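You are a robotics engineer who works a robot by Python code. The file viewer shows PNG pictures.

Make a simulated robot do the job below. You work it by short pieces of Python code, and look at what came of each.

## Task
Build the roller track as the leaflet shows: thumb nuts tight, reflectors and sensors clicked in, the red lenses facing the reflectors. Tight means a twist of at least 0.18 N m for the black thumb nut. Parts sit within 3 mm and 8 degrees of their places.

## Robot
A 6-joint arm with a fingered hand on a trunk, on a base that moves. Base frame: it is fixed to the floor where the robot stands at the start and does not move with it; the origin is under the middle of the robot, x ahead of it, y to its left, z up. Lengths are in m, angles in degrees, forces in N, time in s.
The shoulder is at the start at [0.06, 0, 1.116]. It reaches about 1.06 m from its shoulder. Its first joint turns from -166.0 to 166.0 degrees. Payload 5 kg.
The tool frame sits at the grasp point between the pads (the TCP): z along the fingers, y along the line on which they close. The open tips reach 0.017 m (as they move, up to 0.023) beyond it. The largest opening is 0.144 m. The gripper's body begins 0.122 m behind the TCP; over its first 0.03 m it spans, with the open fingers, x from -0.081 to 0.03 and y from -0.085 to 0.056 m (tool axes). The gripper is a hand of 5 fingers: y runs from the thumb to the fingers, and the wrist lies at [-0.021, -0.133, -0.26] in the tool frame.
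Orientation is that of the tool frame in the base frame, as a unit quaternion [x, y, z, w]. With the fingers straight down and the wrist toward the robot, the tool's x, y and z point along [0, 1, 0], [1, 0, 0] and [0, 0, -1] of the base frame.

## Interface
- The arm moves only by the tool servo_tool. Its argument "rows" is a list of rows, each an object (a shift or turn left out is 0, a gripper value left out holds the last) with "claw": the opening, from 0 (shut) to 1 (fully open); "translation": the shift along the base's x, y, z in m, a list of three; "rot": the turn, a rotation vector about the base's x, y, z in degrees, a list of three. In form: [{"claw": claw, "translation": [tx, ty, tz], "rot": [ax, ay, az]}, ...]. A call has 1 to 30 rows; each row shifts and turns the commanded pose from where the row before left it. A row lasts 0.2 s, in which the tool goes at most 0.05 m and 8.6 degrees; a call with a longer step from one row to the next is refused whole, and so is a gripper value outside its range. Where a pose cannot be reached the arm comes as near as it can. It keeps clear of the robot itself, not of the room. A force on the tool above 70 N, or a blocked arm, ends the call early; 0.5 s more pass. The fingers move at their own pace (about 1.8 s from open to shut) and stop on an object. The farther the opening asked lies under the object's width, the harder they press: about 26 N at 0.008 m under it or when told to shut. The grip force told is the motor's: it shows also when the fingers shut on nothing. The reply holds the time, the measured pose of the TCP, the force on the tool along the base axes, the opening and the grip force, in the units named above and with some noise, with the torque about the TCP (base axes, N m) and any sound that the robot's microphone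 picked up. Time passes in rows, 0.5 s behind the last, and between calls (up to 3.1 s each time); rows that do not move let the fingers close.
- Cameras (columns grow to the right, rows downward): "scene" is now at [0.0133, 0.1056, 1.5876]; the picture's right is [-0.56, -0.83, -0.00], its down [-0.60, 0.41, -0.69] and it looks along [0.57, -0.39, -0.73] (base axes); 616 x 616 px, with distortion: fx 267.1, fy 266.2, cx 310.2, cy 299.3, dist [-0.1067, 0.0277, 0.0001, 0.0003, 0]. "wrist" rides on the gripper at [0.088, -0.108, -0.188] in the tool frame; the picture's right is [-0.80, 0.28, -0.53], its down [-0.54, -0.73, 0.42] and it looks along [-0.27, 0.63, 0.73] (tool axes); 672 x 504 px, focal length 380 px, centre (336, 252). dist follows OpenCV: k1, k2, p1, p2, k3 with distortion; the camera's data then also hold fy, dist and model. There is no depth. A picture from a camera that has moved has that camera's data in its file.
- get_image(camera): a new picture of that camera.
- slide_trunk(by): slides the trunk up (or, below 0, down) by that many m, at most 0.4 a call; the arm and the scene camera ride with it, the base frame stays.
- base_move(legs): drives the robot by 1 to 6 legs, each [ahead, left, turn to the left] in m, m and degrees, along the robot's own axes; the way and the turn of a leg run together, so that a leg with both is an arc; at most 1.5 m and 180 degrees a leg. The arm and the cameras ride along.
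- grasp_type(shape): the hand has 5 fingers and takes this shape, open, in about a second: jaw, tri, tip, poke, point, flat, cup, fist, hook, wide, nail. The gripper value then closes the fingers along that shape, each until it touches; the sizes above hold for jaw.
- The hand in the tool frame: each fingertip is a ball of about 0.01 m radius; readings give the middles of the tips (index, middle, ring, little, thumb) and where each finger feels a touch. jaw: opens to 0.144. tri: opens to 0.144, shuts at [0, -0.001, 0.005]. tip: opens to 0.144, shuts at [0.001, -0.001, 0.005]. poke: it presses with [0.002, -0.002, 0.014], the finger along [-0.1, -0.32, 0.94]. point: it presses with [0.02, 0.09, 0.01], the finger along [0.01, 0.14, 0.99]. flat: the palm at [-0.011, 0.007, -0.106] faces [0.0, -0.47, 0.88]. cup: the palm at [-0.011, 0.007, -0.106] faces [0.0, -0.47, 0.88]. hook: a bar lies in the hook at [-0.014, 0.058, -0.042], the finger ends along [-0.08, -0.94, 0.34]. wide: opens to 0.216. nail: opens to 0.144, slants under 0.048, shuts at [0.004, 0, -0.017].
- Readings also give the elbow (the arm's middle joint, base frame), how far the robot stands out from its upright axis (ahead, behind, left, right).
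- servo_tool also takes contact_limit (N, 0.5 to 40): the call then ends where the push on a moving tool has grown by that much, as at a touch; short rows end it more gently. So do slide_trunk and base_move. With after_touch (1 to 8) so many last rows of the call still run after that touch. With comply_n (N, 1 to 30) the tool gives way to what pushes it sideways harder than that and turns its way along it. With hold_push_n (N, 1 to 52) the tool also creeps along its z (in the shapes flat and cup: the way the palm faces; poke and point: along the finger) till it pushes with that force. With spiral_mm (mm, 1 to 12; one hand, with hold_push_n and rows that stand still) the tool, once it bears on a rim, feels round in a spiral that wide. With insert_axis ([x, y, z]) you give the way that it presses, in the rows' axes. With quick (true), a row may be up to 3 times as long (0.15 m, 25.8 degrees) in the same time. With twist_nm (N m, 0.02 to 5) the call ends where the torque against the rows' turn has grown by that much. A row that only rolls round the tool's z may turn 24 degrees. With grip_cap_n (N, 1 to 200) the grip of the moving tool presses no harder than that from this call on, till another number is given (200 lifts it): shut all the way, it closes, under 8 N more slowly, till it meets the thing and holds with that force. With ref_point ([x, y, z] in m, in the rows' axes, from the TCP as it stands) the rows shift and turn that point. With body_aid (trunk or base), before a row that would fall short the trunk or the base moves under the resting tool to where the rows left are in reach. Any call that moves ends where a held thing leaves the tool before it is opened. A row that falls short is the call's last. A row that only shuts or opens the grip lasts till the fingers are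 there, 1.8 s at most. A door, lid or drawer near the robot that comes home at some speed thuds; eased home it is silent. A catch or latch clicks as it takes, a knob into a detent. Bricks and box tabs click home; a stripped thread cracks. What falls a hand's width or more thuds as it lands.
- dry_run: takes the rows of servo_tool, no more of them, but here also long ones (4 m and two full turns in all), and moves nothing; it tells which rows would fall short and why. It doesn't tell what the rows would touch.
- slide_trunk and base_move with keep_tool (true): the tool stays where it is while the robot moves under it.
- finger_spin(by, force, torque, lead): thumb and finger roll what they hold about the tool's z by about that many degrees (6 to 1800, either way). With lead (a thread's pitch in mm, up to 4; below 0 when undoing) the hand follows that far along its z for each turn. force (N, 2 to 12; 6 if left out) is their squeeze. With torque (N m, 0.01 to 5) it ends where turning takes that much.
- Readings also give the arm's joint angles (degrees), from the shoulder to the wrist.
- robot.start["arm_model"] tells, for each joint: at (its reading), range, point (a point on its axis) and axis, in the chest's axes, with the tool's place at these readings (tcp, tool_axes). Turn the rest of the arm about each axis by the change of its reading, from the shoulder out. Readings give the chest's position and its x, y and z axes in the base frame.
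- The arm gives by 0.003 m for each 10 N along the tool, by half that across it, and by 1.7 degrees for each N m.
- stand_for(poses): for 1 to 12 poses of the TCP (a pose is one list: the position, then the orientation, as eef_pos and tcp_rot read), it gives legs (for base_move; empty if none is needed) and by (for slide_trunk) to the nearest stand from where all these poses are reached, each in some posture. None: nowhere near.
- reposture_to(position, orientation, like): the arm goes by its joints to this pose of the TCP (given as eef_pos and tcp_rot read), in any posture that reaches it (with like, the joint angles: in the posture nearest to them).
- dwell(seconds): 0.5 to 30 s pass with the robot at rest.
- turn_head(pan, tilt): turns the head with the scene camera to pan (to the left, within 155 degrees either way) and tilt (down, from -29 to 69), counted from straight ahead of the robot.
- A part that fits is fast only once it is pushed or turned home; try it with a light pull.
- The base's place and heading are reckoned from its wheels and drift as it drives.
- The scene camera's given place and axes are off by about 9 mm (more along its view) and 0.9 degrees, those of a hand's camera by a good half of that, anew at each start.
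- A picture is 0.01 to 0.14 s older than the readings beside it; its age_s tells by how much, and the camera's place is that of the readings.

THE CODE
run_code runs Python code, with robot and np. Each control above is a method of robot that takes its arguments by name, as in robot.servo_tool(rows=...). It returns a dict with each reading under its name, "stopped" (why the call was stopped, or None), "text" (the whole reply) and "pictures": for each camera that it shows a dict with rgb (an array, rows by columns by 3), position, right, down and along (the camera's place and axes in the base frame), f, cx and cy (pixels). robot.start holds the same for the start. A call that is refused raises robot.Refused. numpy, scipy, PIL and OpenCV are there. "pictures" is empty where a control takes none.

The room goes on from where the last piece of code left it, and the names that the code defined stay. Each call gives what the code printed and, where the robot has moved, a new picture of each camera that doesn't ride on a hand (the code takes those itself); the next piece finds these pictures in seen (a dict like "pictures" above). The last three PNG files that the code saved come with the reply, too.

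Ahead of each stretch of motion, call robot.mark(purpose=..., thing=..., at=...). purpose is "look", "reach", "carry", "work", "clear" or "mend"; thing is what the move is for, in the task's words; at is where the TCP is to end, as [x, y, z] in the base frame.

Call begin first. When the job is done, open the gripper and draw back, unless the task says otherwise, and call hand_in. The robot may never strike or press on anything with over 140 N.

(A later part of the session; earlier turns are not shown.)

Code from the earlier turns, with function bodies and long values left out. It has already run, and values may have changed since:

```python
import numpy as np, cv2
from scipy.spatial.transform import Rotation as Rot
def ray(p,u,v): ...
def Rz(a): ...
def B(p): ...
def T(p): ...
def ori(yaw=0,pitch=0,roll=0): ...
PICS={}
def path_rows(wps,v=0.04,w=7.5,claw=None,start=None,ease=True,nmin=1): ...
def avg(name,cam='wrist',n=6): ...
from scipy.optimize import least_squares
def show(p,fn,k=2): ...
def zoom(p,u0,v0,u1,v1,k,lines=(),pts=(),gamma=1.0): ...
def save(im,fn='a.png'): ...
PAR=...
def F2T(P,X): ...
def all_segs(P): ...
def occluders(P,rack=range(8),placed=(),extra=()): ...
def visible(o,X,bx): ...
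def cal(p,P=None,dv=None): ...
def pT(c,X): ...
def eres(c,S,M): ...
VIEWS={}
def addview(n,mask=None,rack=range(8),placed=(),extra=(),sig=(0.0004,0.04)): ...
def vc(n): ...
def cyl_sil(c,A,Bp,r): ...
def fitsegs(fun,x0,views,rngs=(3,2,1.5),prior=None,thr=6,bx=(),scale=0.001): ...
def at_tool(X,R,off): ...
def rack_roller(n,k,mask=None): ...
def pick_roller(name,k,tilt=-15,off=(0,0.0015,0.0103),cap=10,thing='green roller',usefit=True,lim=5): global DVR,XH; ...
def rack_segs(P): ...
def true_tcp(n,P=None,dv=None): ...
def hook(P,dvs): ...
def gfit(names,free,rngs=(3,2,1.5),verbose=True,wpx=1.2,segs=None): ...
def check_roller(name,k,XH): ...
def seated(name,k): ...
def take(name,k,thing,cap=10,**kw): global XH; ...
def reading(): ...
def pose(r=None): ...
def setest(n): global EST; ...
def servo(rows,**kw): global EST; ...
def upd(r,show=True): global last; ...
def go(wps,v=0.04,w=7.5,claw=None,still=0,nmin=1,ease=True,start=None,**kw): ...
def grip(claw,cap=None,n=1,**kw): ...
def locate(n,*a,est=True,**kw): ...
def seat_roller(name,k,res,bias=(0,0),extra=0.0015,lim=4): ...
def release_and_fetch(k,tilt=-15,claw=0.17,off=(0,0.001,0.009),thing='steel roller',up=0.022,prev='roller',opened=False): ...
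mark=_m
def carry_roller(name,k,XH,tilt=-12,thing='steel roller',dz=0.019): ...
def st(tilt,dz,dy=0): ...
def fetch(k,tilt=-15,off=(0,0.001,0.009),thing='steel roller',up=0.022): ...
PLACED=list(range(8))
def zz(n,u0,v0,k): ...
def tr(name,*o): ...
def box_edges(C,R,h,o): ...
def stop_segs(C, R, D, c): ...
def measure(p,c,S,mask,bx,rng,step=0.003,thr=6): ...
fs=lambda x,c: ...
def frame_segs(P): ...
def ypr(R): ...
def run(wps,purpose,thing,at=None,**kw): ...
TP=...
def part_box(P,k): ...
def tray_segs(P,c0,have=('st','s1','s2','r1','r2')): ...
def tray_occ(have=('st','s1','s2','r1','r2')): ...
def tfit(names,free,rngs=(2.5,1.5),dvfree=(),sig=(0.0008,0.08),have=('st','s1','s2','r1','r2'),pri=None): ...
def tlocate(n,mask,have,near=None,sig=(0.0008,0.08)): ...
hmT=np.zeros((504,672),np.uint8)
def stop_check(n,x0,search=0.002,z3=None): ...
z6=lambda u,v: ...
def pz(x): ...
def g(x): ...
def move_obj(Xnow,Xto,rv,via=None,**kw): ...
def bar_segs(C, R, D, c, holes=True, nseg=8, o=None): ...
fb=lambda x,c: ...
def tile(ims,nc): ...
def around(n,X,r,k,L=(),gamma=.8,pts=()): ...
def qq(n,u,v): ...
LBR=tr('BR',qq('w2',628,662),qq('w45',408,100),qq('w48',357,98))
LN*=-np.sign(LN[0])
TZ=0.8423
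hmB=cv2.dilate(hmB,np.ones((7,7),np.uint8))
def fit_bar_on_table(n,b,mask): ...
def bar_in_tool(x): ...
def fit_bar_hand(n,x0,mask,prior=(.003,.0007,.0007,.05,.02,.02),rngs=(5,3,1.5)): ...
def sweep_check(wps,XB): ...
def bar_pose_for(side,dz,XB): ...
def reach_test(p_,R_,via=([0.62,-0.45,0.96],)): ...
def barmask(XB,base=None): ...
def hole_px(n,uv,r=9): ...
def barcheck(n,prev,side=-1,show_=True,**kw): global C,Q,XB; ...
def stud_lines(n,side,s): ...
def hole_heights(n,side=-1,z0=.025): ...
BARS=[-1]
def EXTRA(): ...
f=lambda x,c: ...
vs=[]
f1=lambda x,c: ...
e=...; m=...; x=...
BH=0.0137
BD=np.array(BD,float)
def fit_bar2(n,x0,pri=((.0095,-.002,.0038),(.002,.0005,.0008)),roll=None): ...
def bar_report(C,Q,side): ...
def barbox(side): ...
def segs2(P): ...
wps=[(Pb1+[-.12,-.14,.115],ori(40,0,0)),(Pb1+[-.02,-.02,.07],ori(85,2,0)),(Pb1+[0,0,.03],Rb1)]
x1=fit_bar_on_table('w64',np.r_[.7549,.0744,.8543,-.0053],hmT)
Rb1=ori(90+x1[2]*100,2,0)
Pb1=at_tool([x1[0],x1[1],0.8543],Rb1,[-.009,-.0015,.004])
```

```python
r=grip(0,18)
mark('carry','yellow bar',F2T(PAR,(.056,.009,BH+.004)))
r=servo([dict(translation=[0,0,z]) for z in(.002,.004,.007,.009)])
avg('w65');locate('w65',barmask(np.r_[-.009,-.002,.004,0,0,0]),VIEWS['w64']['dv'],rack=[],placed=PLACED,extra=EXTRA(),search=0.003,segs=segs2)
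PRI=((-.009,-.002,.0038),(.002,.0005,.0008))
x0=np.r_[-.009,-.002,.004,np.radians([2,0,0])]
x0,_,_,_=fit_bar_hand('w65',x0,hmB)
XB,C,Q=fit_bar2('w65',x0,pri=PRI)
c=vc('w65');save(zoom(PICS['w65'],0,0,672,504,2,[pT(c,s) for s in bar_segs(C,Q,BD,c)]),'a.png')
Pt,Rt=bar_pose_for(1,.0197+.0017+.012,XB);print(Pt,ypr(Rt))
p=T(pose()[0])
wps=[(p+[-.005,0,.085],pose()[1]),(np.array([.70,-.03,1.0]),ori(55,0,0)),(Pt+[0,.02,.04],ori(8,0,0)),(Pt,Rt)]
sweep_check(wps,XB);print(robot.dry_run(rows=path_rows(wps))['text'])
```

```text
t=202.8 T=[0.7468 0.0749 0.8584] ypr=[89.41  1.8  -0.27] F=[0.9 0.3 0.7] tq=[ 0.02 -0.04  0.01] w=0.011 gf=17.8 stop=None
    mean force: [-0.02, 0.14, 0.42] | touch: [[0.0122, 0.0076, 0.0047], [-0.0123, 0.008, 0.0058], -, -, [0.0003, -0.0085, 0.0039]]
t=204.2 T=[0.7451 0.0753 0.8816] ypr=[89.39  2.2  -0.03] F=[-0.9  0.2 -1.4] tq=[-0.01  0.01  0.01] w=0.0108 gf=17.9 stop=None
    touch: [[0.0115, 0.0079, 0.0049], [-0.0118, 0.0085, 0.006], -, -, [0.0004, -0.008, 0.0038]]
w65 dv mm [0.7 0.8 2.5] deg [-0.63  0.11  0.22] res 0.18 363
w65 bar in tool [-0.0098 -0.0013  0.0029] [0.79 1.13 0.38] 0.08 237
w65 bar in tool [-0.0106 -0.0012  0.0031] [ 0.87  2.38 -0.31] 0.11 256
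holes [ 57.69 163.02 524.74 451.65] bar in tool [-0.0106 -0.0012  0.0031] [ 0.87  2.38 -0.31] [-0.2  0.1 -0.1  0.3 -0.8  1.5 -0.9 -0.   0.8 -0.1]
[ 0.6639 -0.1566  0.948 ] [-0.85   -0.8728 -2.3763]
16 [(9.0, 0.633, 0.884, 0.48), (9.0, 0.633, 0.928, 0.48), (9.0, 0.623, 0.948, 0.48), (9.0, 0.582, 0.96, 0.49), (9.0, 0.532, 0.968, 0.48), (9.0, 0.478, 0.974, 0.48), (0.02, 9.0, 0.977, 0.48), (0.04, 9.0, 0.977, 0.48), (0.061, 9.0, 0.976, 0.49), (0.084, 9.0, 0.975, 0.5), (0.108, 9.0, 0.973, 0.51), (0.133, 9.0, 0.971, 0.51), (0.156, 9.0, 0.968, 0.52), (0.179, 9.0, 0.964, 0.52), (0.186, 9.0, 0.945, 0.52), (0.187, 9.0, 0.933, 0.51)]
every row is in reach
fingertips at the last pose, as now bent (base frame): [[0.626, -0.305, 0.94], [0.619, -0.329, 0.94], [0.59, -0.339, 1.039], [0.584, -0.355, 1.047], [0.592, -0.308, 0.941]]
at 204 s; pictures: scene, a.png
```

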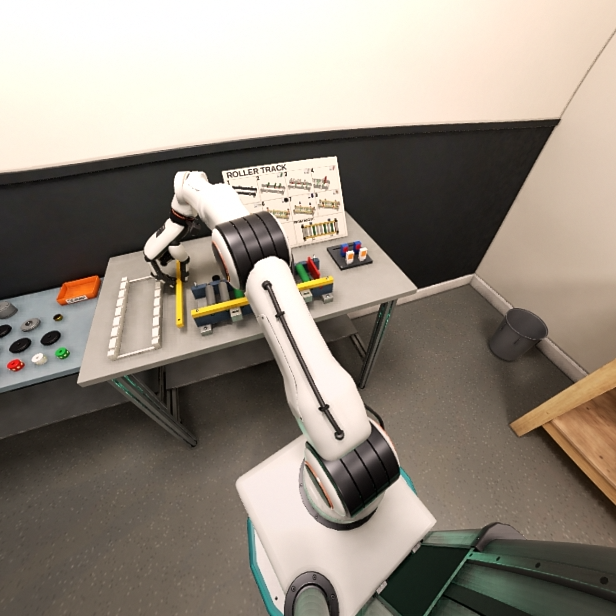

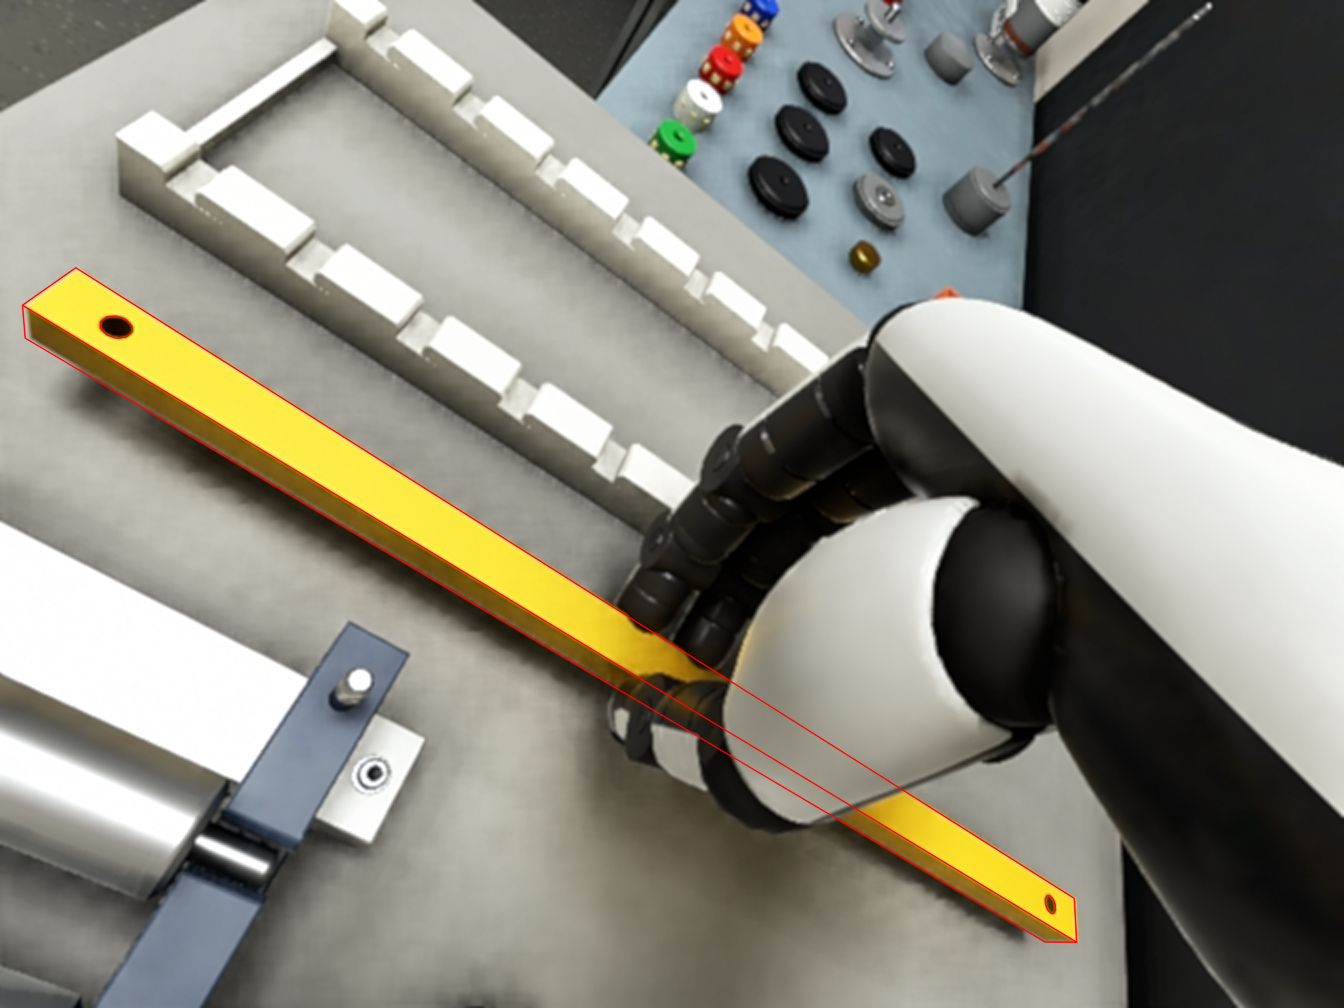

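```python
for n in('w55','w57','w58','w59','w60','w61'):
    x0=np.r_[.009,-.002,.0041,np.radians([3,-.2,-1])]
    xx,CC,QQ=fit_bar2(n,x0) if 0 else (x0,0,0)
    xx,CC,QQ,_=fit_bar_hand(n,x0,hmB,prior=(.003,.003,.003,.05,.05,.05),rngs=(6,4,2,1.5));bar_report(CC,QQ,-1)
xx,CC,QQ,_=fit_bar_hand('w65',np.r_[-.009,-.002,.004,np.radians([2,0,0])],hmB,prior=(.003,.003,.003,.05,.05,.05),rngs=(6,4,2,1.5));print(CC,QQ)
```

```text
w55 bar in tool [ 0.0087 -0.002   0.0042] [ 2.01 -0.9   0.24] 0.1 242
hole bottom - stud top mm [ 0.1 -0.2  7.1]
hole bottom - stud top mm [ 1.  -0.1 13.9]
rot [-1.05  0.47  0.13]
w57 bar in tool [ 0.0088 -0.0022  0.004 ] [ 2.79 -0.49 -0.61] 0.09 245
hole bottom - stud top mm [-3.4  0.4  3.2]
hole bottom - stud top mm [ 3.1  0.5 -0.1]
rot [0.52 0.42 1.02]
w58 bar in tool [ 0.0086 -0.0023  0.004 ] [ 2.82  0.06 -0.87] 0.08 244
hole bottom - stud top mm [-0.8 -0.5  1.4]
hole bottom - stud top mm [ 1.2 -0.5 -2.6]
rot [ 0.62 -0.33  0.31]
w59 bar in tool [ 0.0083 -0.0024  0.0038] [ 3.65  0.06 -1.4 ] 0.09 242
hole bottom - stud top mm [-0.9 -0.7 -5.6]
hole bottom - stud top mm [ 1.2 -0.6 -9.3]
rot [0.58 0.57 0.34]
w60 bar in tool [ 0.0085 -0.0023  0.004 ] [ 3.47  0.1  -1.35] 0.08 243
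hole bottom - stud top mm [-0.7 -0.5 -6.5]
hole bottom - stud top mm [  1.1  -0.5 -10.5]
rot [0.62 0.36 0.28]
w61 bar in tool [ 0.0078 -0.0023  0.004 ] [ 3.73  0.89 -1.19] 0.11 244
hole bottom - stud top mm [-1.3 -0.7 -5.9]
hole bottom - stud top mm [  1.   -0.6 -10.6]
rot [ 0.71 -1.91  0.35]
w65 bar in tool [-0.0097 -0.0008  0.0039] [ 0.8   1.9  -0.04] 0.06 263
[0.7547 0.0732 0.879 ] [[-0.9994 -0.0058  0.0348]
 [ 0.008  -0.998   0.063 ]
 [ 0.0344  0.0632  0.9974]]
at 204 s; pictures: none, as the robot has not moved
```

```python
BIAS=np.r_[.0006,0,0,0,np.radians(-.5),np.radians(.28)]
def fit_bar3(n,x0,rngs=(6,4,2,1.5)):
    xx,_,_,_=fit_bar_hand(n,x0-BIAS,hmB,prior=(.003,.003,.003,.05,.05,.05),rngs=rngs);x=xx+BIAS
    p,R=true_tcp(n);C,Q=bar_in_tool(x);return x,p+R@C,R@Q
XB,C,Q=fit_bar3('w65',XB)
Pt,Rt=bar_pose_for(1,.0197+.0017+.010,XB);print(Pt,ypr(Rt))
p=T(pose()[0])
wps=[(p+[-.012,0,.08],pose()[1]),(np.array([.675,-.02,1.0]),ori(58,0,0)),(Pt+[0,.02,.04],ori(8,0,0)),(Pt,Rt)]
sweep_check(wps,XB)
r=run(wps,'carry','yellow bar',F2T(PAR,(.056,.009,BH+.004)),v=.032,w=6.5,still=1)
def barcheck(n,dv,side,show_=True,search=0.002):
    global XB,C,Q
    avg(n);locate(n,barmask(XB),dv,rack=[],placed=PLACED,extra=EXTRA(),search=search,segs=segs2)
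    XB,C,Q=fit_bar3(n,XB);out=bar_report(C,Q,side)
    if show_:
        c=vc(n);L=[pT(c,s) for s in bar_segs(C,Q,BD,c)]
        st=stud_lines(n,side,1)+stud_lines(n,side,-1)
        save(tile([around(n,C+Q@[s*.184,0,-.012],45,7,L+st) for s in(1,-1)],2),'a.png')
    return out
out=barcheck('w66',VIEWS['w63']['dv'],1,search=.004);show(PICS['w66'],'b.png')
```

```text
w65 bar in tool [-0.0099 -0.0008  0.0038] [ 0.77  1.97 -0.08] 0.07 263
[ 0.6633 -0.1579  0.9469] [-0.3439 -0.7691 -1.4718]
16 [(9.0, 0.632, 0.886, 0.48), (9.0, 0.632, 0.927, 0.48), (9.0, 0.618, 0.948, 0.48), (9.0, 0.577, 0.961, 0.47), (9.0, 0.526, 0.971, 0.46), (9.0, 9.0, 0.977, 0.45), (0.047, 9.0, 0.979, 0.45), (0.064, 9.0, 0.979, 0.46), (0.081, 9.0, 0.978, 0.47), (0.1, 9.0, 0.977, 0.49), (0.119, 9.0, 0.975, 0.5), (0.139, 9.0, 0.973, 0.51), (0.159, 9.0, 0.97, 0.52), (0.179, 9.0, 0.966, 0.52), (0.185, 9.0, 0.945, 0.52), (0.186, 9.0, 0.931, 0.51)]
t=208.2 T=[ 0.6631 -0.157   0.9455] ypr=[-0.71 -1.35 -1.41] F=[-0.3  0.2 -1.1] tq=[-0.02  0.05  0.03] w=0.0109 gf=17.8 stop=None
    touch: [[0.0116, 0.0084, 0.0046], [-0.0133, 0.0081, 0.0059], -, -, [-0.0001, -0.0077, 0.0037]]
w66 dv mm [ 3.  -1.7  0.5] deg [0.33 0.23 0.09] res 0.29 151
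w66 bar in tool [-0.0083 -0.0005  0.0051] [-0.72  0.58  2.1 ] 0.12 263
hole bottom - stud top mm [10.9  1.7  3.7]
hole bottom - stud top mm [-5.   2.1  9.8]
rot [-1.01 -1.85 -2.45]
at 208 s; pictures: scene, a.png, b.png
```

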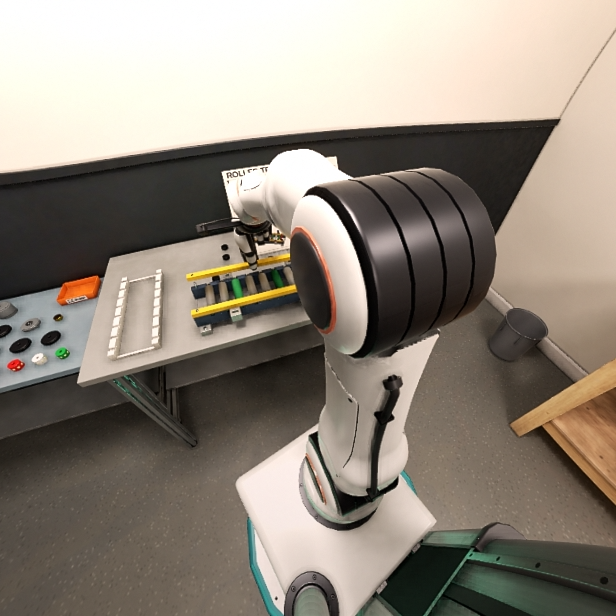

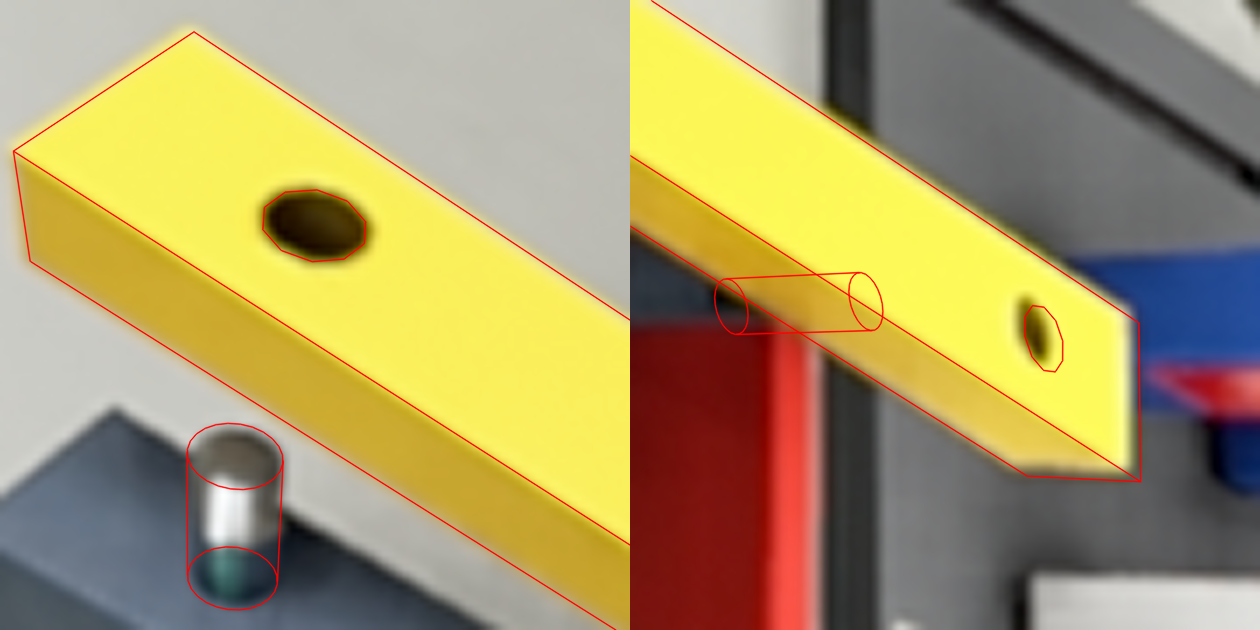

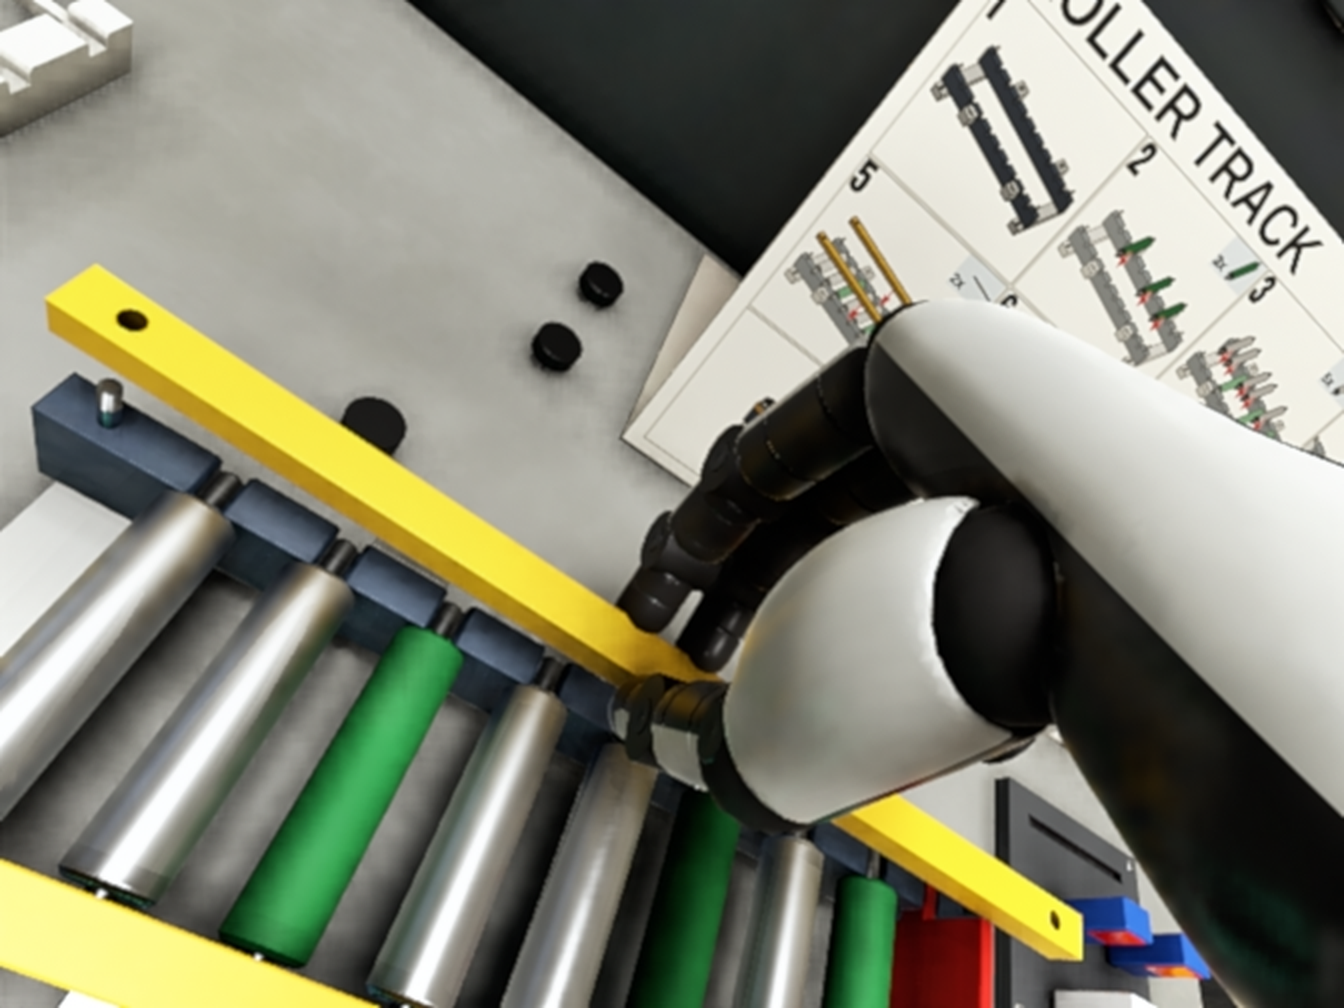

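```python
def fit_bar4(n,x0,pri=None,verbose=True):
    p,R=true_tcp(n);c=vc(n)
    x,_,_,_=fit_bar_hand(n,x0,hmB,prior=(.003,.003,.003,.05,.05,.05),rngs=(6,4,2))
    C,Q=bar_in_tool(x)
    H=[hole_px(n,pT(c,p+R@(C+Q@[s*.184,0,0]))[0],r_) for s,r_ in((1,11),(-1,7))]
    def sg(x): C,Q=bar_in_tool(x);return bar_segs(p+R@C,R@Q,BD,c,holes=False)
    for rng in(2.5,1.5):
        M=measure(PICS[n],c,sg(x),hmB,[],rng)
        def g(x):
            C,Q=bar_in_tool(x);uv=pT(c,[p+R@(C+Q@[s*.184,0,0]) for s in(1,-1)])
            r=eres(c,sg(x),M);r=np.sign(r)*np.sqrt(2*.35**2*np.log1p((r/.35)**2/2))
            return np.r_[((uv-H)/.15).ravel(),r,(x[:3]-pri[0])/pri[1]]
        rr=least_squares(g,x,x_scale=.001);x=rr.x
    if verbose: print('holes',np.round(H,2).ravel(),'bar in tool',x[:3],np.degrees(x[3:]).round(2),(rr.fun[:4]*.15).round(2),np.median(np.abs(rr.fun[4:-3])).round(2))
    C,Q=bar_in_tool(x);return x,p+R@C,R@Q
for n in('w59','w60','w61'):
    xx,CC,QQ=fit_bar4(n,np.r_[.009,-.002,.0041,np.radians([3,-.2,-1])],((.0095,-.002,.0042),(.002,.0005,.0008)));bar_report(CC,QQ,-1)
PRI=((-.009,-.0007,.0042),(.002,.0005,.0008))
xx,CC,QQ=fit_bar4('w65',XB,PRI)
xx,CC,QQ=fit_bar4('w66',XB,PRI);bar_report(CC,QQ,1)
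c=vc('w66');M=VIEWS['w66']['M']
save(zoom(PICS['w66'],0,0,672,504,2,[pT(c,s) for s in segs2(PAR) if (s@T(c['along'])-c['position']@c['along']>.1).all()],[M['m']],gamma=.7),'a.png')
```

```text
w59 bar in tool [ 0.0083 -0.0024  0.0038] [ 3.64  0.06 -1.39] 0.09 241
holes [ 11.95 155.26 516.09 438.56] bar in tool [ 0.0088 -0.0023  0.0041] [ 3.71 -0.15 -1.29] [ 0.   -0.   -0.05  0.05] 0.1
hole bottom - stud top mm [-0.5 -0.2 -6.4]
hole bottom - stud top mm [ 1.  -0.2 -8.8]
rot [0.38 0.63 0.23]
w60 bar in tool [ 0.0085 -0.0023  0.004 ] [ 3.47  0.1  -1.35] 0.08 243
holes [ 12.02 154.79 515.54 438.52] bar in tool [ 0.0089 -0.0022  0.0042] [ 3.51 -0.06 -1.27] [ 0.   -0.01 -0.03  0.06] 0.09
hole bottom - stud top mm [-0.3 -0.1 -7.2]
hole bottom - stud top mm [  0.9  -0.1 -10.2]
rot [0.46 0.4  0.2 ]
w61 bar in tool [ 0.0078 -0.0023  0.004 ] [ 3.73  0.89 -1.19] 0.11 244
holes [ 13.97 151.91 513.38 439.86] bar in tool [ 0.0082 -0.0022  0.0042] [ 3.78  0.71 -1.11] [ 0.01 -0.02 -0.05  0.06] 0.11
hole bottom - stud top mm [-0.8 -0.3 -6.7]
hole bottom - stud top mm [  0.9  -0.3 -10.2]
rot [ 0.53 -1.87  0.25]
w65 bar in tool [-0.0096 -0.0007  0.0041] [ 0.73  1.84 -0.01] 0.06 265
holes [ 57.69 163.02 524.74 451.65] bar in tool [-0.0095 -0.0007  0.0041] [ 0.86  1.83 -0.01] [-0.03  0.08 -0.04  0.08] 0.08
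w66 bar in tool [-0.008  -0.0004  0.0053] [-0.75  0.47  2.16] 0.12 260
holes [ 65.6  159.76 527.05 459.79] bar in tool [-0.0087 -0.0006  0.005 ] [-0.69  0.78  1.99] [-0.02 -0.02  0.02  0.04] 0.14
hole bottom - stud top mm [9.5 0.9 6. ]
hole bottom - stud top mm [-3.8  1.1  7.7]
rot [-0.31 -1.83 -2.06]
at 208 s; pictures: a.png
```

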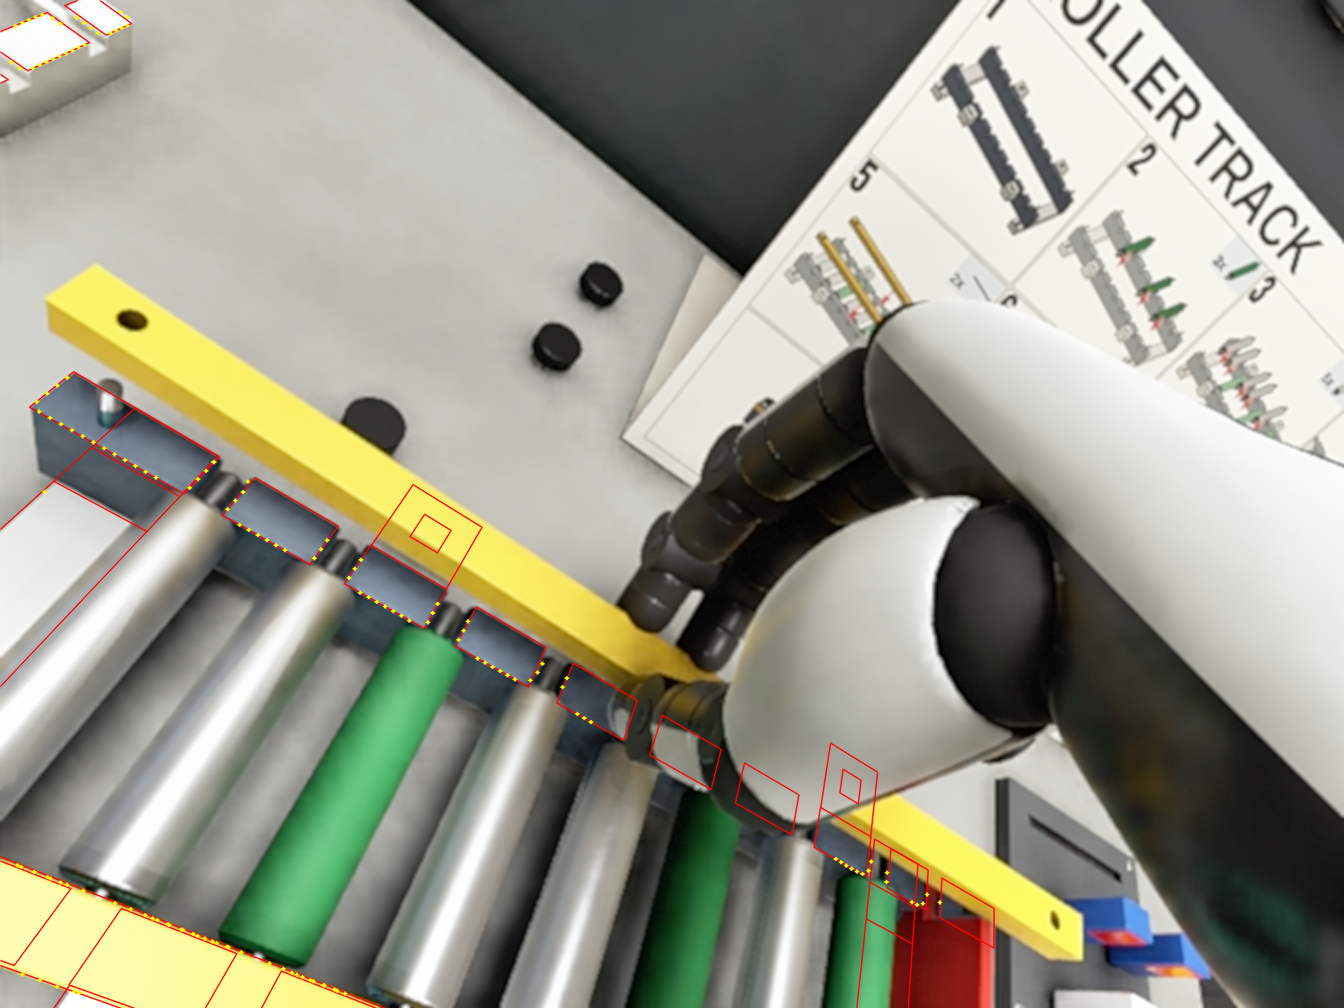

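```python
PRI=((-.0085,-.0005,.0054),(.002,.0005,.0008))
XB,C,Q=fit_bar4('w66',XB,PRI);bar_report(C,Q,1)
def barcheck(n,dv,side,show_=True,search=0.002):
    global XB,C,Q
    avg(n);locate(n,barmask(XB),dv,rack=[],placed=PLACED,extra=EXTRA(),search=search,segs=segs2)
    XB,C,Q=fit_bar4(n,XB,PRI);out=bar_report(C,Q,side)
    if show_:
        c=vc(n);L=[pT(c,s) for s in bar_segs(C,Q,BD,c)]
        st=stud_lines(n,side,1)+stud_lines(n,side,-1)
        save(tile([around(n,C+Q@[s*.184,0,-.012],45,7,L+st) for s in(1,-1)],2),'a.png')
    return out
rv=-np.degrees(Rot.from_matrix(Q@Rz(PAR['fa']+90).T).as_rotvec())
Xto=F2T(PAR,(.056,0,.0197+BH+.0035))
r=move_obj(C,Xto,rv,v=0.003,w=0.6,still=1)
out=barcheck('w67',VIEWS['w66']['dv'],1)
```

```text
w66 bar in tool [-0.008  -0.0004  0.0053] [-0.75  0.47  2.16] 0.12 260
holes [ 65.6  159.76 527.05 459.79] bar in tool [-0.0084 -0.0004  0.0053] [-0.69  0.6   2.09] [-0.04  0.    0.01  0.03] 0.11
hole bottom - stud top mm [10.   1.2  5.2]
hole bottom - stud top mm [-3.9  1.5  8. ]
rot [-0.49 -1.83 -2.15]
t=209.8 T=[ 0.6619 -0.1595  0.9397] ypr=[ 1.49  0.05 -1.18] F=[-0.2  0.4 -0.9] tq=[ 0.03  0.02 -0.01] w=0.0103 gf=18.0 stop=None
    touch: [[0.0122, 0.0084, 0.0045], [-0.0123, 0.0087, 0.0058], -, -, [-0.0005, -0.0074, 0.0041]]
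w67 dv mm [ 1.6 -0.1  1.3] deg [0.11 0.12 0.14] res 0.5 148
w67 bar in tool [-0.0094 -0.001   0.0043] [-0.07  1.14  1.17] 0.08 265
holes [ 62.55 161.92 526.76 457.  ] bar in tool [-0.0091 -0.0008  0.0048] [0.06 1.01 1.24] [-0.05  0.08 -0.01  0.04] 0.11
hole bottom - stud top mm [-2.8 -0.8  2.5]
hole bottom - stud top mm [ 3.2 -0.7  2.8]
rot [-0.05  0.2   0.94]
at 210 s; pictures: scene, a.png
```

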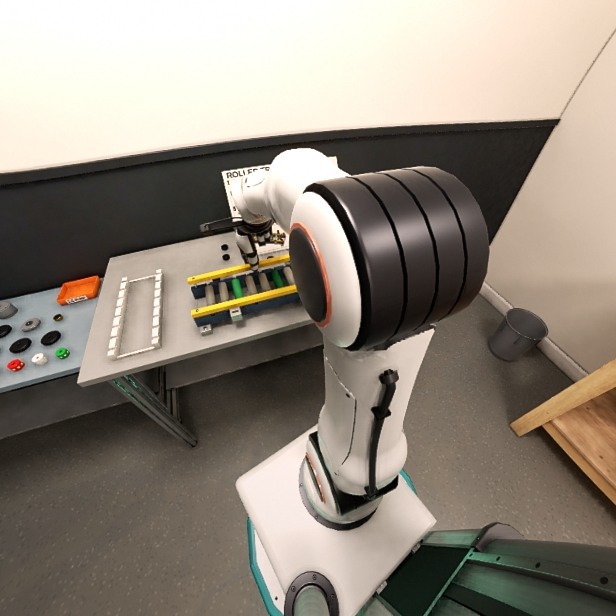

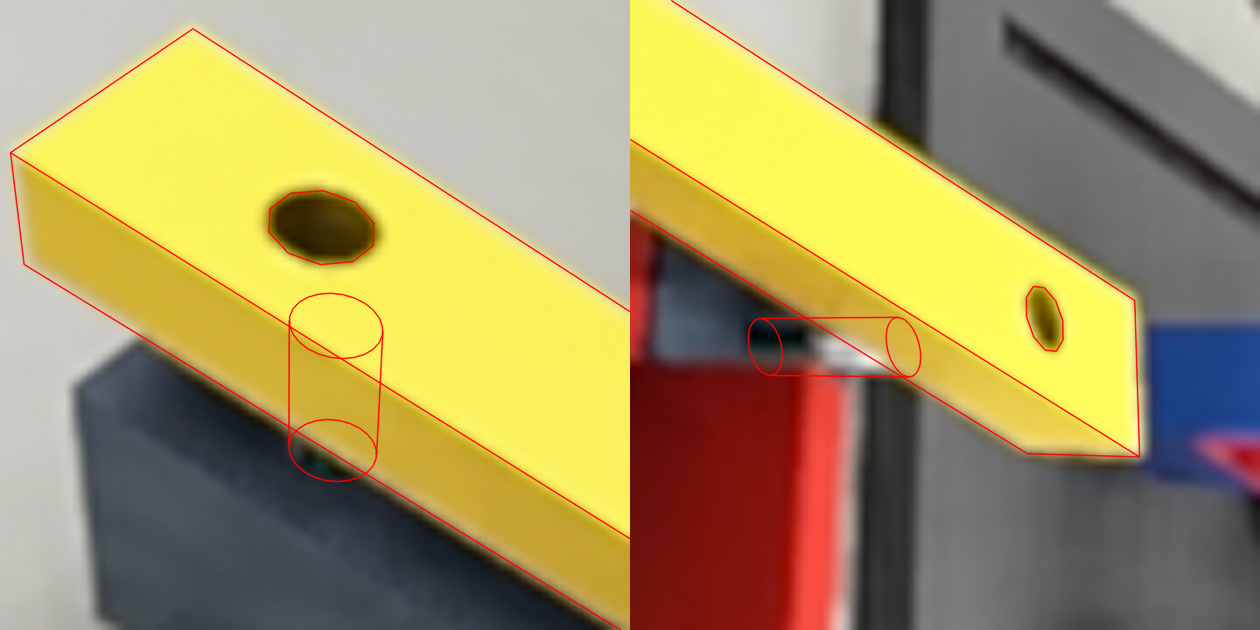

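```python
n='w67'
for dv0 in ([.003,-.0017,.0005,.33,.23,.09],[.003,-.002,0,.2,.2,.1],[.002,-.002,0,0,0,0],[.001,-.001,0.0005,0,0,0]):
    locate(n,barmask(XB),dv0,rack=[],placed=PLACED,extra=EXTRA(),search=0,segs=segs2,rngs=(4,3,2,1.5))
c=vc(n);M=VIEWS[n]['M']
save(zoom(PICS[n],0,0,672,504,2,[pT(c,s) for s in segs2(PAR) if (s@T(c['along'])-c['position']@c['along']>.1).all()]+stud_lines(n,1,1)+stud_lines(n,1,-1),[M['m']],gamma=.7),'a.png')
```

```text
w67 dv mm [1.6 0.2 1.6] deg [0.06 0.12 0.12] res 0.48 148
w67 dv mm [1.4 0.3 1.4] deg [0.04 0.05 0.12] res 0.5 149
w67 dv mm [0.8 0.8 1.1] deg [-0.05 -0.08  0.11] res 0.49 149
w67 dv mm [0.9 0.8 1.1] deg [-0.05 -0.07  0.11] res 0.48 149
at 210 s; pictures: a.png
```

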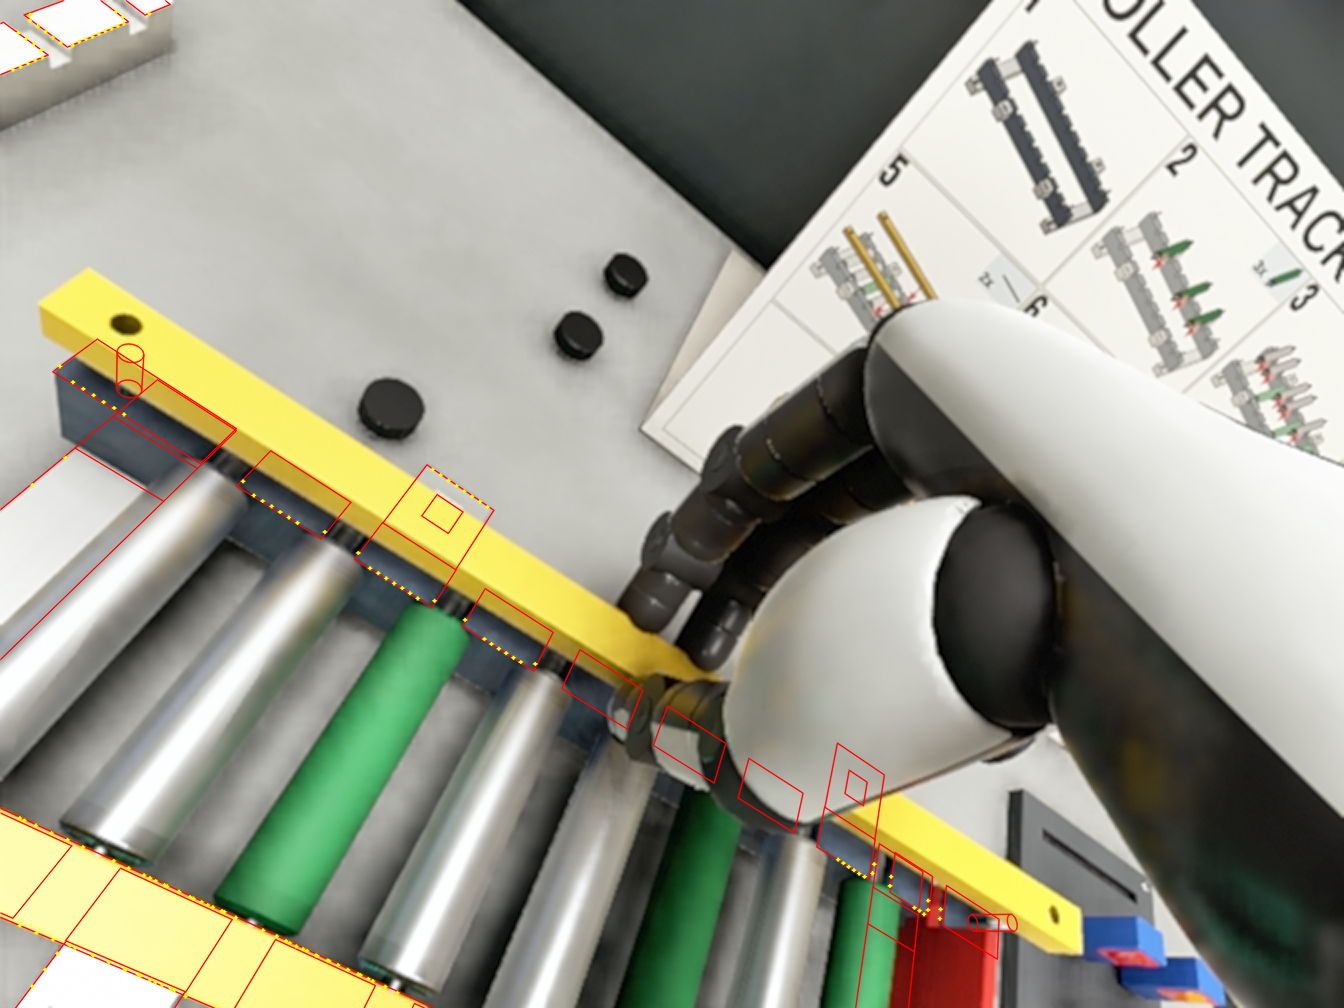

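```python
def scene_segs(c,bars=False,studs=(),tray=('s1','s2','r1','r2')):
    S=[all_segs(PAR) if not bars else segs2(PAR)]
    if tray is not None: S.append(tray_segs(TP,c,tray))
    for side,s in studs:
        a=F2T(PAR,(side*.056,s*.184,(BH if side in BARS else 0)+.0005));b=F2T(PAR,(side*.056,s*.184,.0185));S.append(cyl_sil(c,a,b,.003))
    for side in(-1,1):
        for e in(-1,1):
            for xx in(.048,.064): S.append(F2T(PAR,[[(side*xx,e*.2,0),(side*xx,e*.2,-.04)]]))
    return np.vstack(S)
def surf_pts(n,uv,mask):
    """3D points (table) for pixels lying on bench, leaflet or tray"""
    c=vc(n);o=T(c['position']);out=[];ok=[]
    bx=occluders(PAR,[],PLACED,EXTRA())+tray_occ(('s1','s2','r1','r2'))
    bx=[(a-.006,b+.006) for a,b in bx]+[(np.array([.50,-.38,.84]),np.array([.705,.045,.905])),(np.array([.51,.13,.84]),np.array([.86,.28,.875]))]
    for u,v in uv:
        d=T(ray(c,u,v)[1]);X=o+d*(TZ-o[2])/d[2] if d[2]<-.05 else o+9*d;good=.47<X[0]<1.0 and -.62<X[1]<.32
        t=((LBR-o)@LN)/(d@LN);Xl=o+d*t
        if t>0 and -.57<Xl[1]<-.13 and .84<Xl[2]<1.115: X=Xl;good=-.555<Xl[1]<-.145 and .85<Xl[2]<1.10
        elif t>0 and -.6<Xl[1]<-.1 and .83<Xl[2]<1.13: good=False
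        Xt=o+d*(TP['tz']-o[2])/d[2]
        if abs(Xt[0]-TP['tx'])<.068 and abs(Xt[1]-TP['ty'])<.067: X=Xt
        out.append(X);ok.append(good and mask[int(v),int(u)]==0)
    out=np.array(out);return out,np.array(ok)&visible(o,out,bx)
def track(ref,n,mask,dv):
    g0=cv2.cvtColor(PICS[ref]['rgb'],cv2.COLOR_RGB2GRAY);g1=cv2.cvtColor(PICS[n]['rgb'],cv2.COLOR_RGB2GRAY)
    k=np.ones((17,17),np.uint8);m0=cv2.dilate(VIEWS[ref]['mask'],k);m1=cv2.dilate(mask,k)
    uv=cv2.goodFeaturesToTrack(g0,400,.004,8,mask=(m0==0).astype(np.uint8),blockSize=7)[:,0]
    X,ok=surf_pts(ref,uv,m0);uv,X=uv[ok],X[ok]
    g=pT(cal(PICS[n],PAR,dv),X).astype(np.float32);ok=(g[:,0]>9)&(g[:,0]<662)&(g[:,1]>9)&(g[:,1]<494);uv,X,g=uv[ok],X[ok],g[ok]
    ok=m1[g[:,1].astype(int),g[:,0].astype(int)]==0;uv,X,g=uv[ok],X[ok],g[ok]
    if len(uv)<3: return np.zeros((0,3)),np.zeros((0,2))
    q,st,er=cv2.calcOpticalFlowPyrLK(g0,g1,uv.astype(np.float32),g.copy(),winSize=(13,13),maxLevel=1,flags=cv2.OPTFLOW_USE_INITIAL_FLOW,criteria=(3,50,.002))
    ok=(st[:,0]==1)&(np.linalg.norm(q-g,axis=1)<7);return X[ok],q[ok]
def loc2(n,mask,dv0,ref=None,bars=False,studs=(),tray=('s1','s2','r1','r2'),rngs=(3,2,1.5),sig=(.003,.3),near=None,ns=.07,wt_=.7,est=True,extra=()):
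    addview(n,mask,[],PLACED,EXTRA());V=VIEWS[n];dv=np.array(dv0,float);dv0=dv.copy();p=PICS[n]
    bx=occluders(PAR,[],PLACED,EXTRA()+list(extra))+(tray_occ(tray) if tray else [])
    bx=[b_ for b_ in bx if not(abs(b_[1][0]-b_[0][0]-.008)<1e-4 and abs(b_[1][2]-b_[0][2]-.022)<1e-4 and any(np.linalg.norm(((b_[0]+b_[1])/2-F2T(PAR,(sd*.056,s*.185,0)))[:2])<.003 for sd,s in studs))]
    Xk,qk=track(ref,n,mask,dv) if ref else (np.zeros((0,3)),np.zeros((0,2)))
    rob=lambda r,s:np.sign(r)*np.sqrt(2*s**2*np.log1p((r/s)**2/2))
    for i,rng in enumerate(([None] if len(Xk)>10 else [])+list(rngs)):
        c=cal(p,PAR,dv);S=scene_segs(c,bars,studs,tray);M=None if rng is None else measure(p,c,S,mask,bx,rng)
        if M is not None:
            X=S[M['si'],0]+M['t'][:,None]*(S[M['si'],1]-S[M['si'],0]);wt=np.clip(M['g']/15,.4,1)*(1 if near is None else 0.25+1.25*np.exp(-((X-near)**2).sum(1)/2/ns**2))
        def f(d):
            c=cal(p,PAR,d)
            return np.r_[[] if M is None else wt*rob(eres(c,S,M),.4)/1.0,wt_*rob((pT(c,Xk)-qk).ravel(),.2 if M is not None else 1)/.5 if len(Xk) else [],(d-dv0)[:3]/sig[0],(d-dv0)[3:]/sig[1]]
        dv=least_squares(f,dv,x_scale=[.001]*3+[.1]*3).x
    V['dv']=dv;V['M']=M;V['S']=S;V['K']=qk;c=cal(p,PAR,dv);e=eres(c,S,M) if M is not None else np.zeros(1)
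    print(n,'dv mm',(dv[:3]*1000).round(1),'deg',dv[3:].round(2),'res',np.median(np.abs(e)).round(2),len(e),'klt',len(Xk),np.median(np.abs(pT(c,Xk)-qk)).round(2) if len(Xk) else '')
    if est: setest(n)
    return dv
def overlay(n,L=(),fn='a.png'):
    c=vc(n);V=VIEWS[n]
    save(zoom(PICS[n],0,0,672,504,2,[pT(c,s) for s in V['S'] if (s@T(c['along'])-c['position']@c['along']>.1).all()]+list(L),[V['M']['m']]+([(V['K'],(0,255,255))] if len(V['K']) else []),gamma=.7),fn)
m66=barmask(np.r_[-.0084,-.0004,.0053,np.radians([-.69,.6,2.09])])
loc2('w66',m66,VIEWS['w66']['dv'],studs=[(1,1)])
loc2('w67',barmask(XB),VIEWS['w66']['dv'],ref='w66')
XB,C,Q=fit_bar4('w67',XB,((-.009,-.0008,.0045),(.002,.0005,.0008)));bar_report(C,Q,1)
overlay('w67',stud_lines('w67',1,1)+stud_lines('w67',1,-1))
save(tile([around(n,F2T(PAR,(.056,s*.184,.004)),20,10,stud_lines(n,1,s),gamma=.5) for n in('w66','w67') for s in(1,-1)],4),'b.png')
```

```text
w66 dv mm [ 2.4 -1.   1.2] deg [0.14 0.19 0.11] res 0.19 288 klt 0 
w67 dv mm [ 1.4 -0.3  2.4] deg [0.   0.21 0.27] res 0.18 199 klt 114 0.07
w67 bar in tool [-0.0095 -0.0011  0.0043] [-0.06  1.17  1.16] 0.08 265
holes [ 62.55 161.92 526.76 457.  ] bar in tool [-0.0094 -0.0009  0.0045] [0.03 1.17 1.16] [-0.04  0.07 -0.    0.05] 0.1
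hole bottom - stud top mm [-4.  -1.4  4. ]
hole bottom - stud top mm [ 3.5 -1.4  4.1]
rot [-0.01  0.28  1.16]
at 210 s; pictures: a.png, b.png
```

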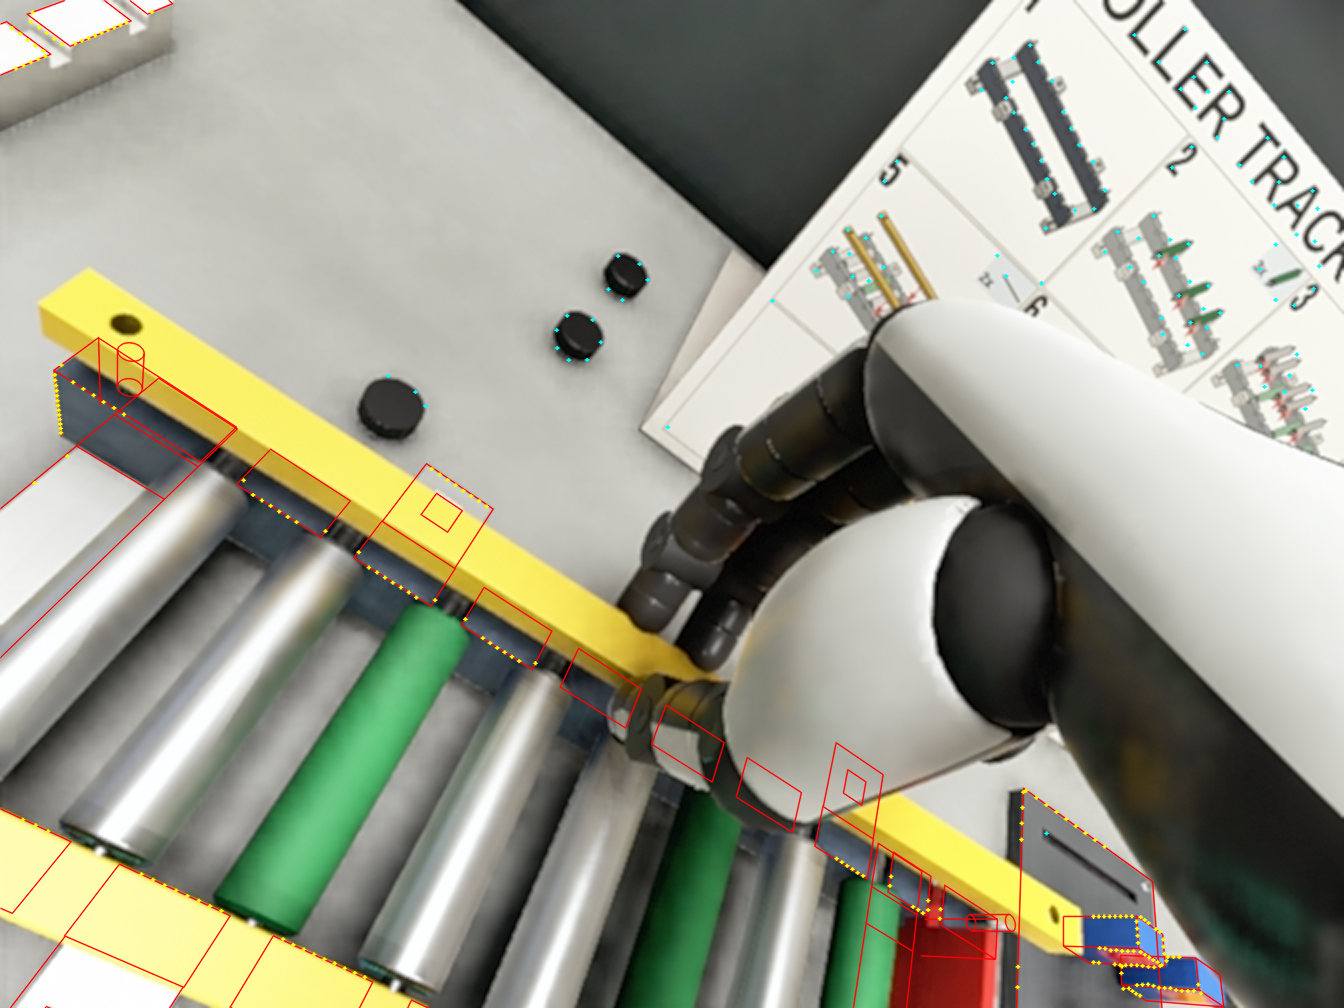

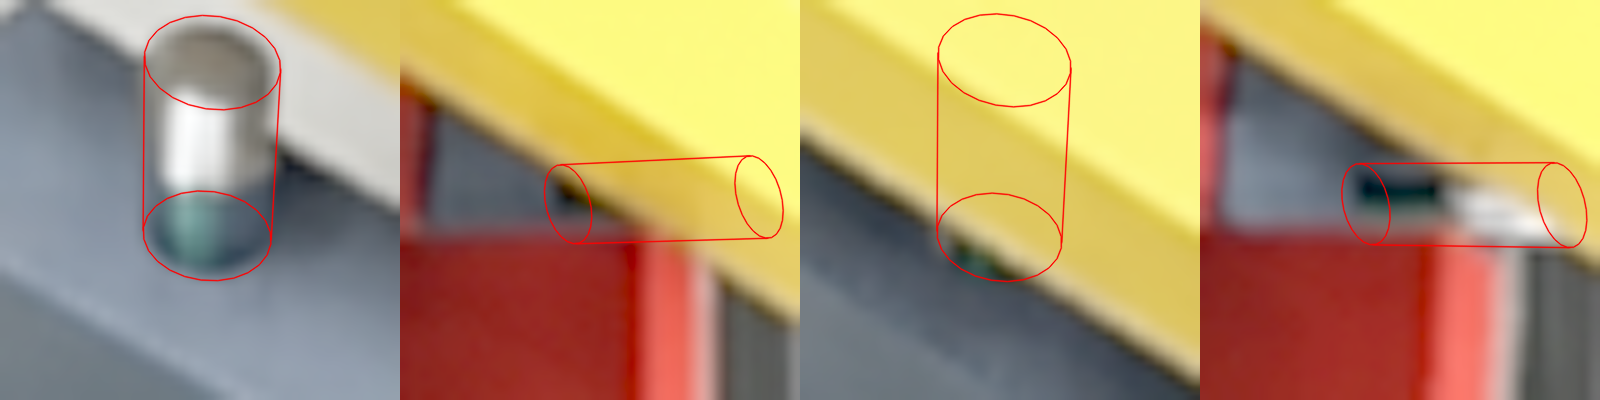

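```python
PRI=((-.009,-.0008,.0045),(.002,.0005,.0008))
def barcheck(n,prev,side):
    global XB,C,Q
    avg(n);loc2(n,barmask(XB),VIEWS[prev]['dv'],ref=prev)
    XB,C,Q=fit_bar4(n,XB,PRI);out=bar_report(C,Q,side)
    c=vc(n);L=[pT(c,s) for s in bar_segs(C,Q,BD,c)]
    st=stud_lines(n,side,1)+stud_lines(n,side,-1)
    save(tile([around(n,C+Q@[s*.184,0,-.012],45,7,L+st) for s in(1,-1)],2),'a.png')
    return out
Xto=F2T(PAR,(.056,0,.0197+BH+.0018))
r=move_obj(C,Xto,[0,-.2,-1.25],v=0.003,w=0.45,still=1)
out=barcheck('w68','w67',1)
```

```text
t=211.1 T=[ 0.6627 -0.159   0.9397] ypr=[ 0.59  0.27 -1.21] F=[ 0.  -0.4  0. ] tq=[ 0.01  0.04 -0.01] w=0.0103 gf=18.1 stop=None
    touch: [[0.0129, 0.0082, 0.0054], [-0.0117, 0.0084, 0.006], -, -, [-0.0003, -0.0081, 0.0035]]
w68 dv mm [0.6 1.  0.4] deg [0.09 0.09 0.08] res 0.25 200 klt 119 0.06
w68 bar in tool [-0.0096 -0.0011  0.0043] [-0.17  1.2   1.11] 0.08 267
holes [ 62.31 162.02 526.76 456.85] bar in tool [-0.0094 -0.0009  0.0045] [-0.09  1.15  1.13] [-0.03  0.05 -0.01  0.04] 0.09
hole bottom - stud top mm [-0.7  0.3  2.2]
hole bottom - stud top mm [-0.   0.3  2. ]
rot [0.03 0.25 0.1 ]
at 211 s; pictures: scene, a.png
```

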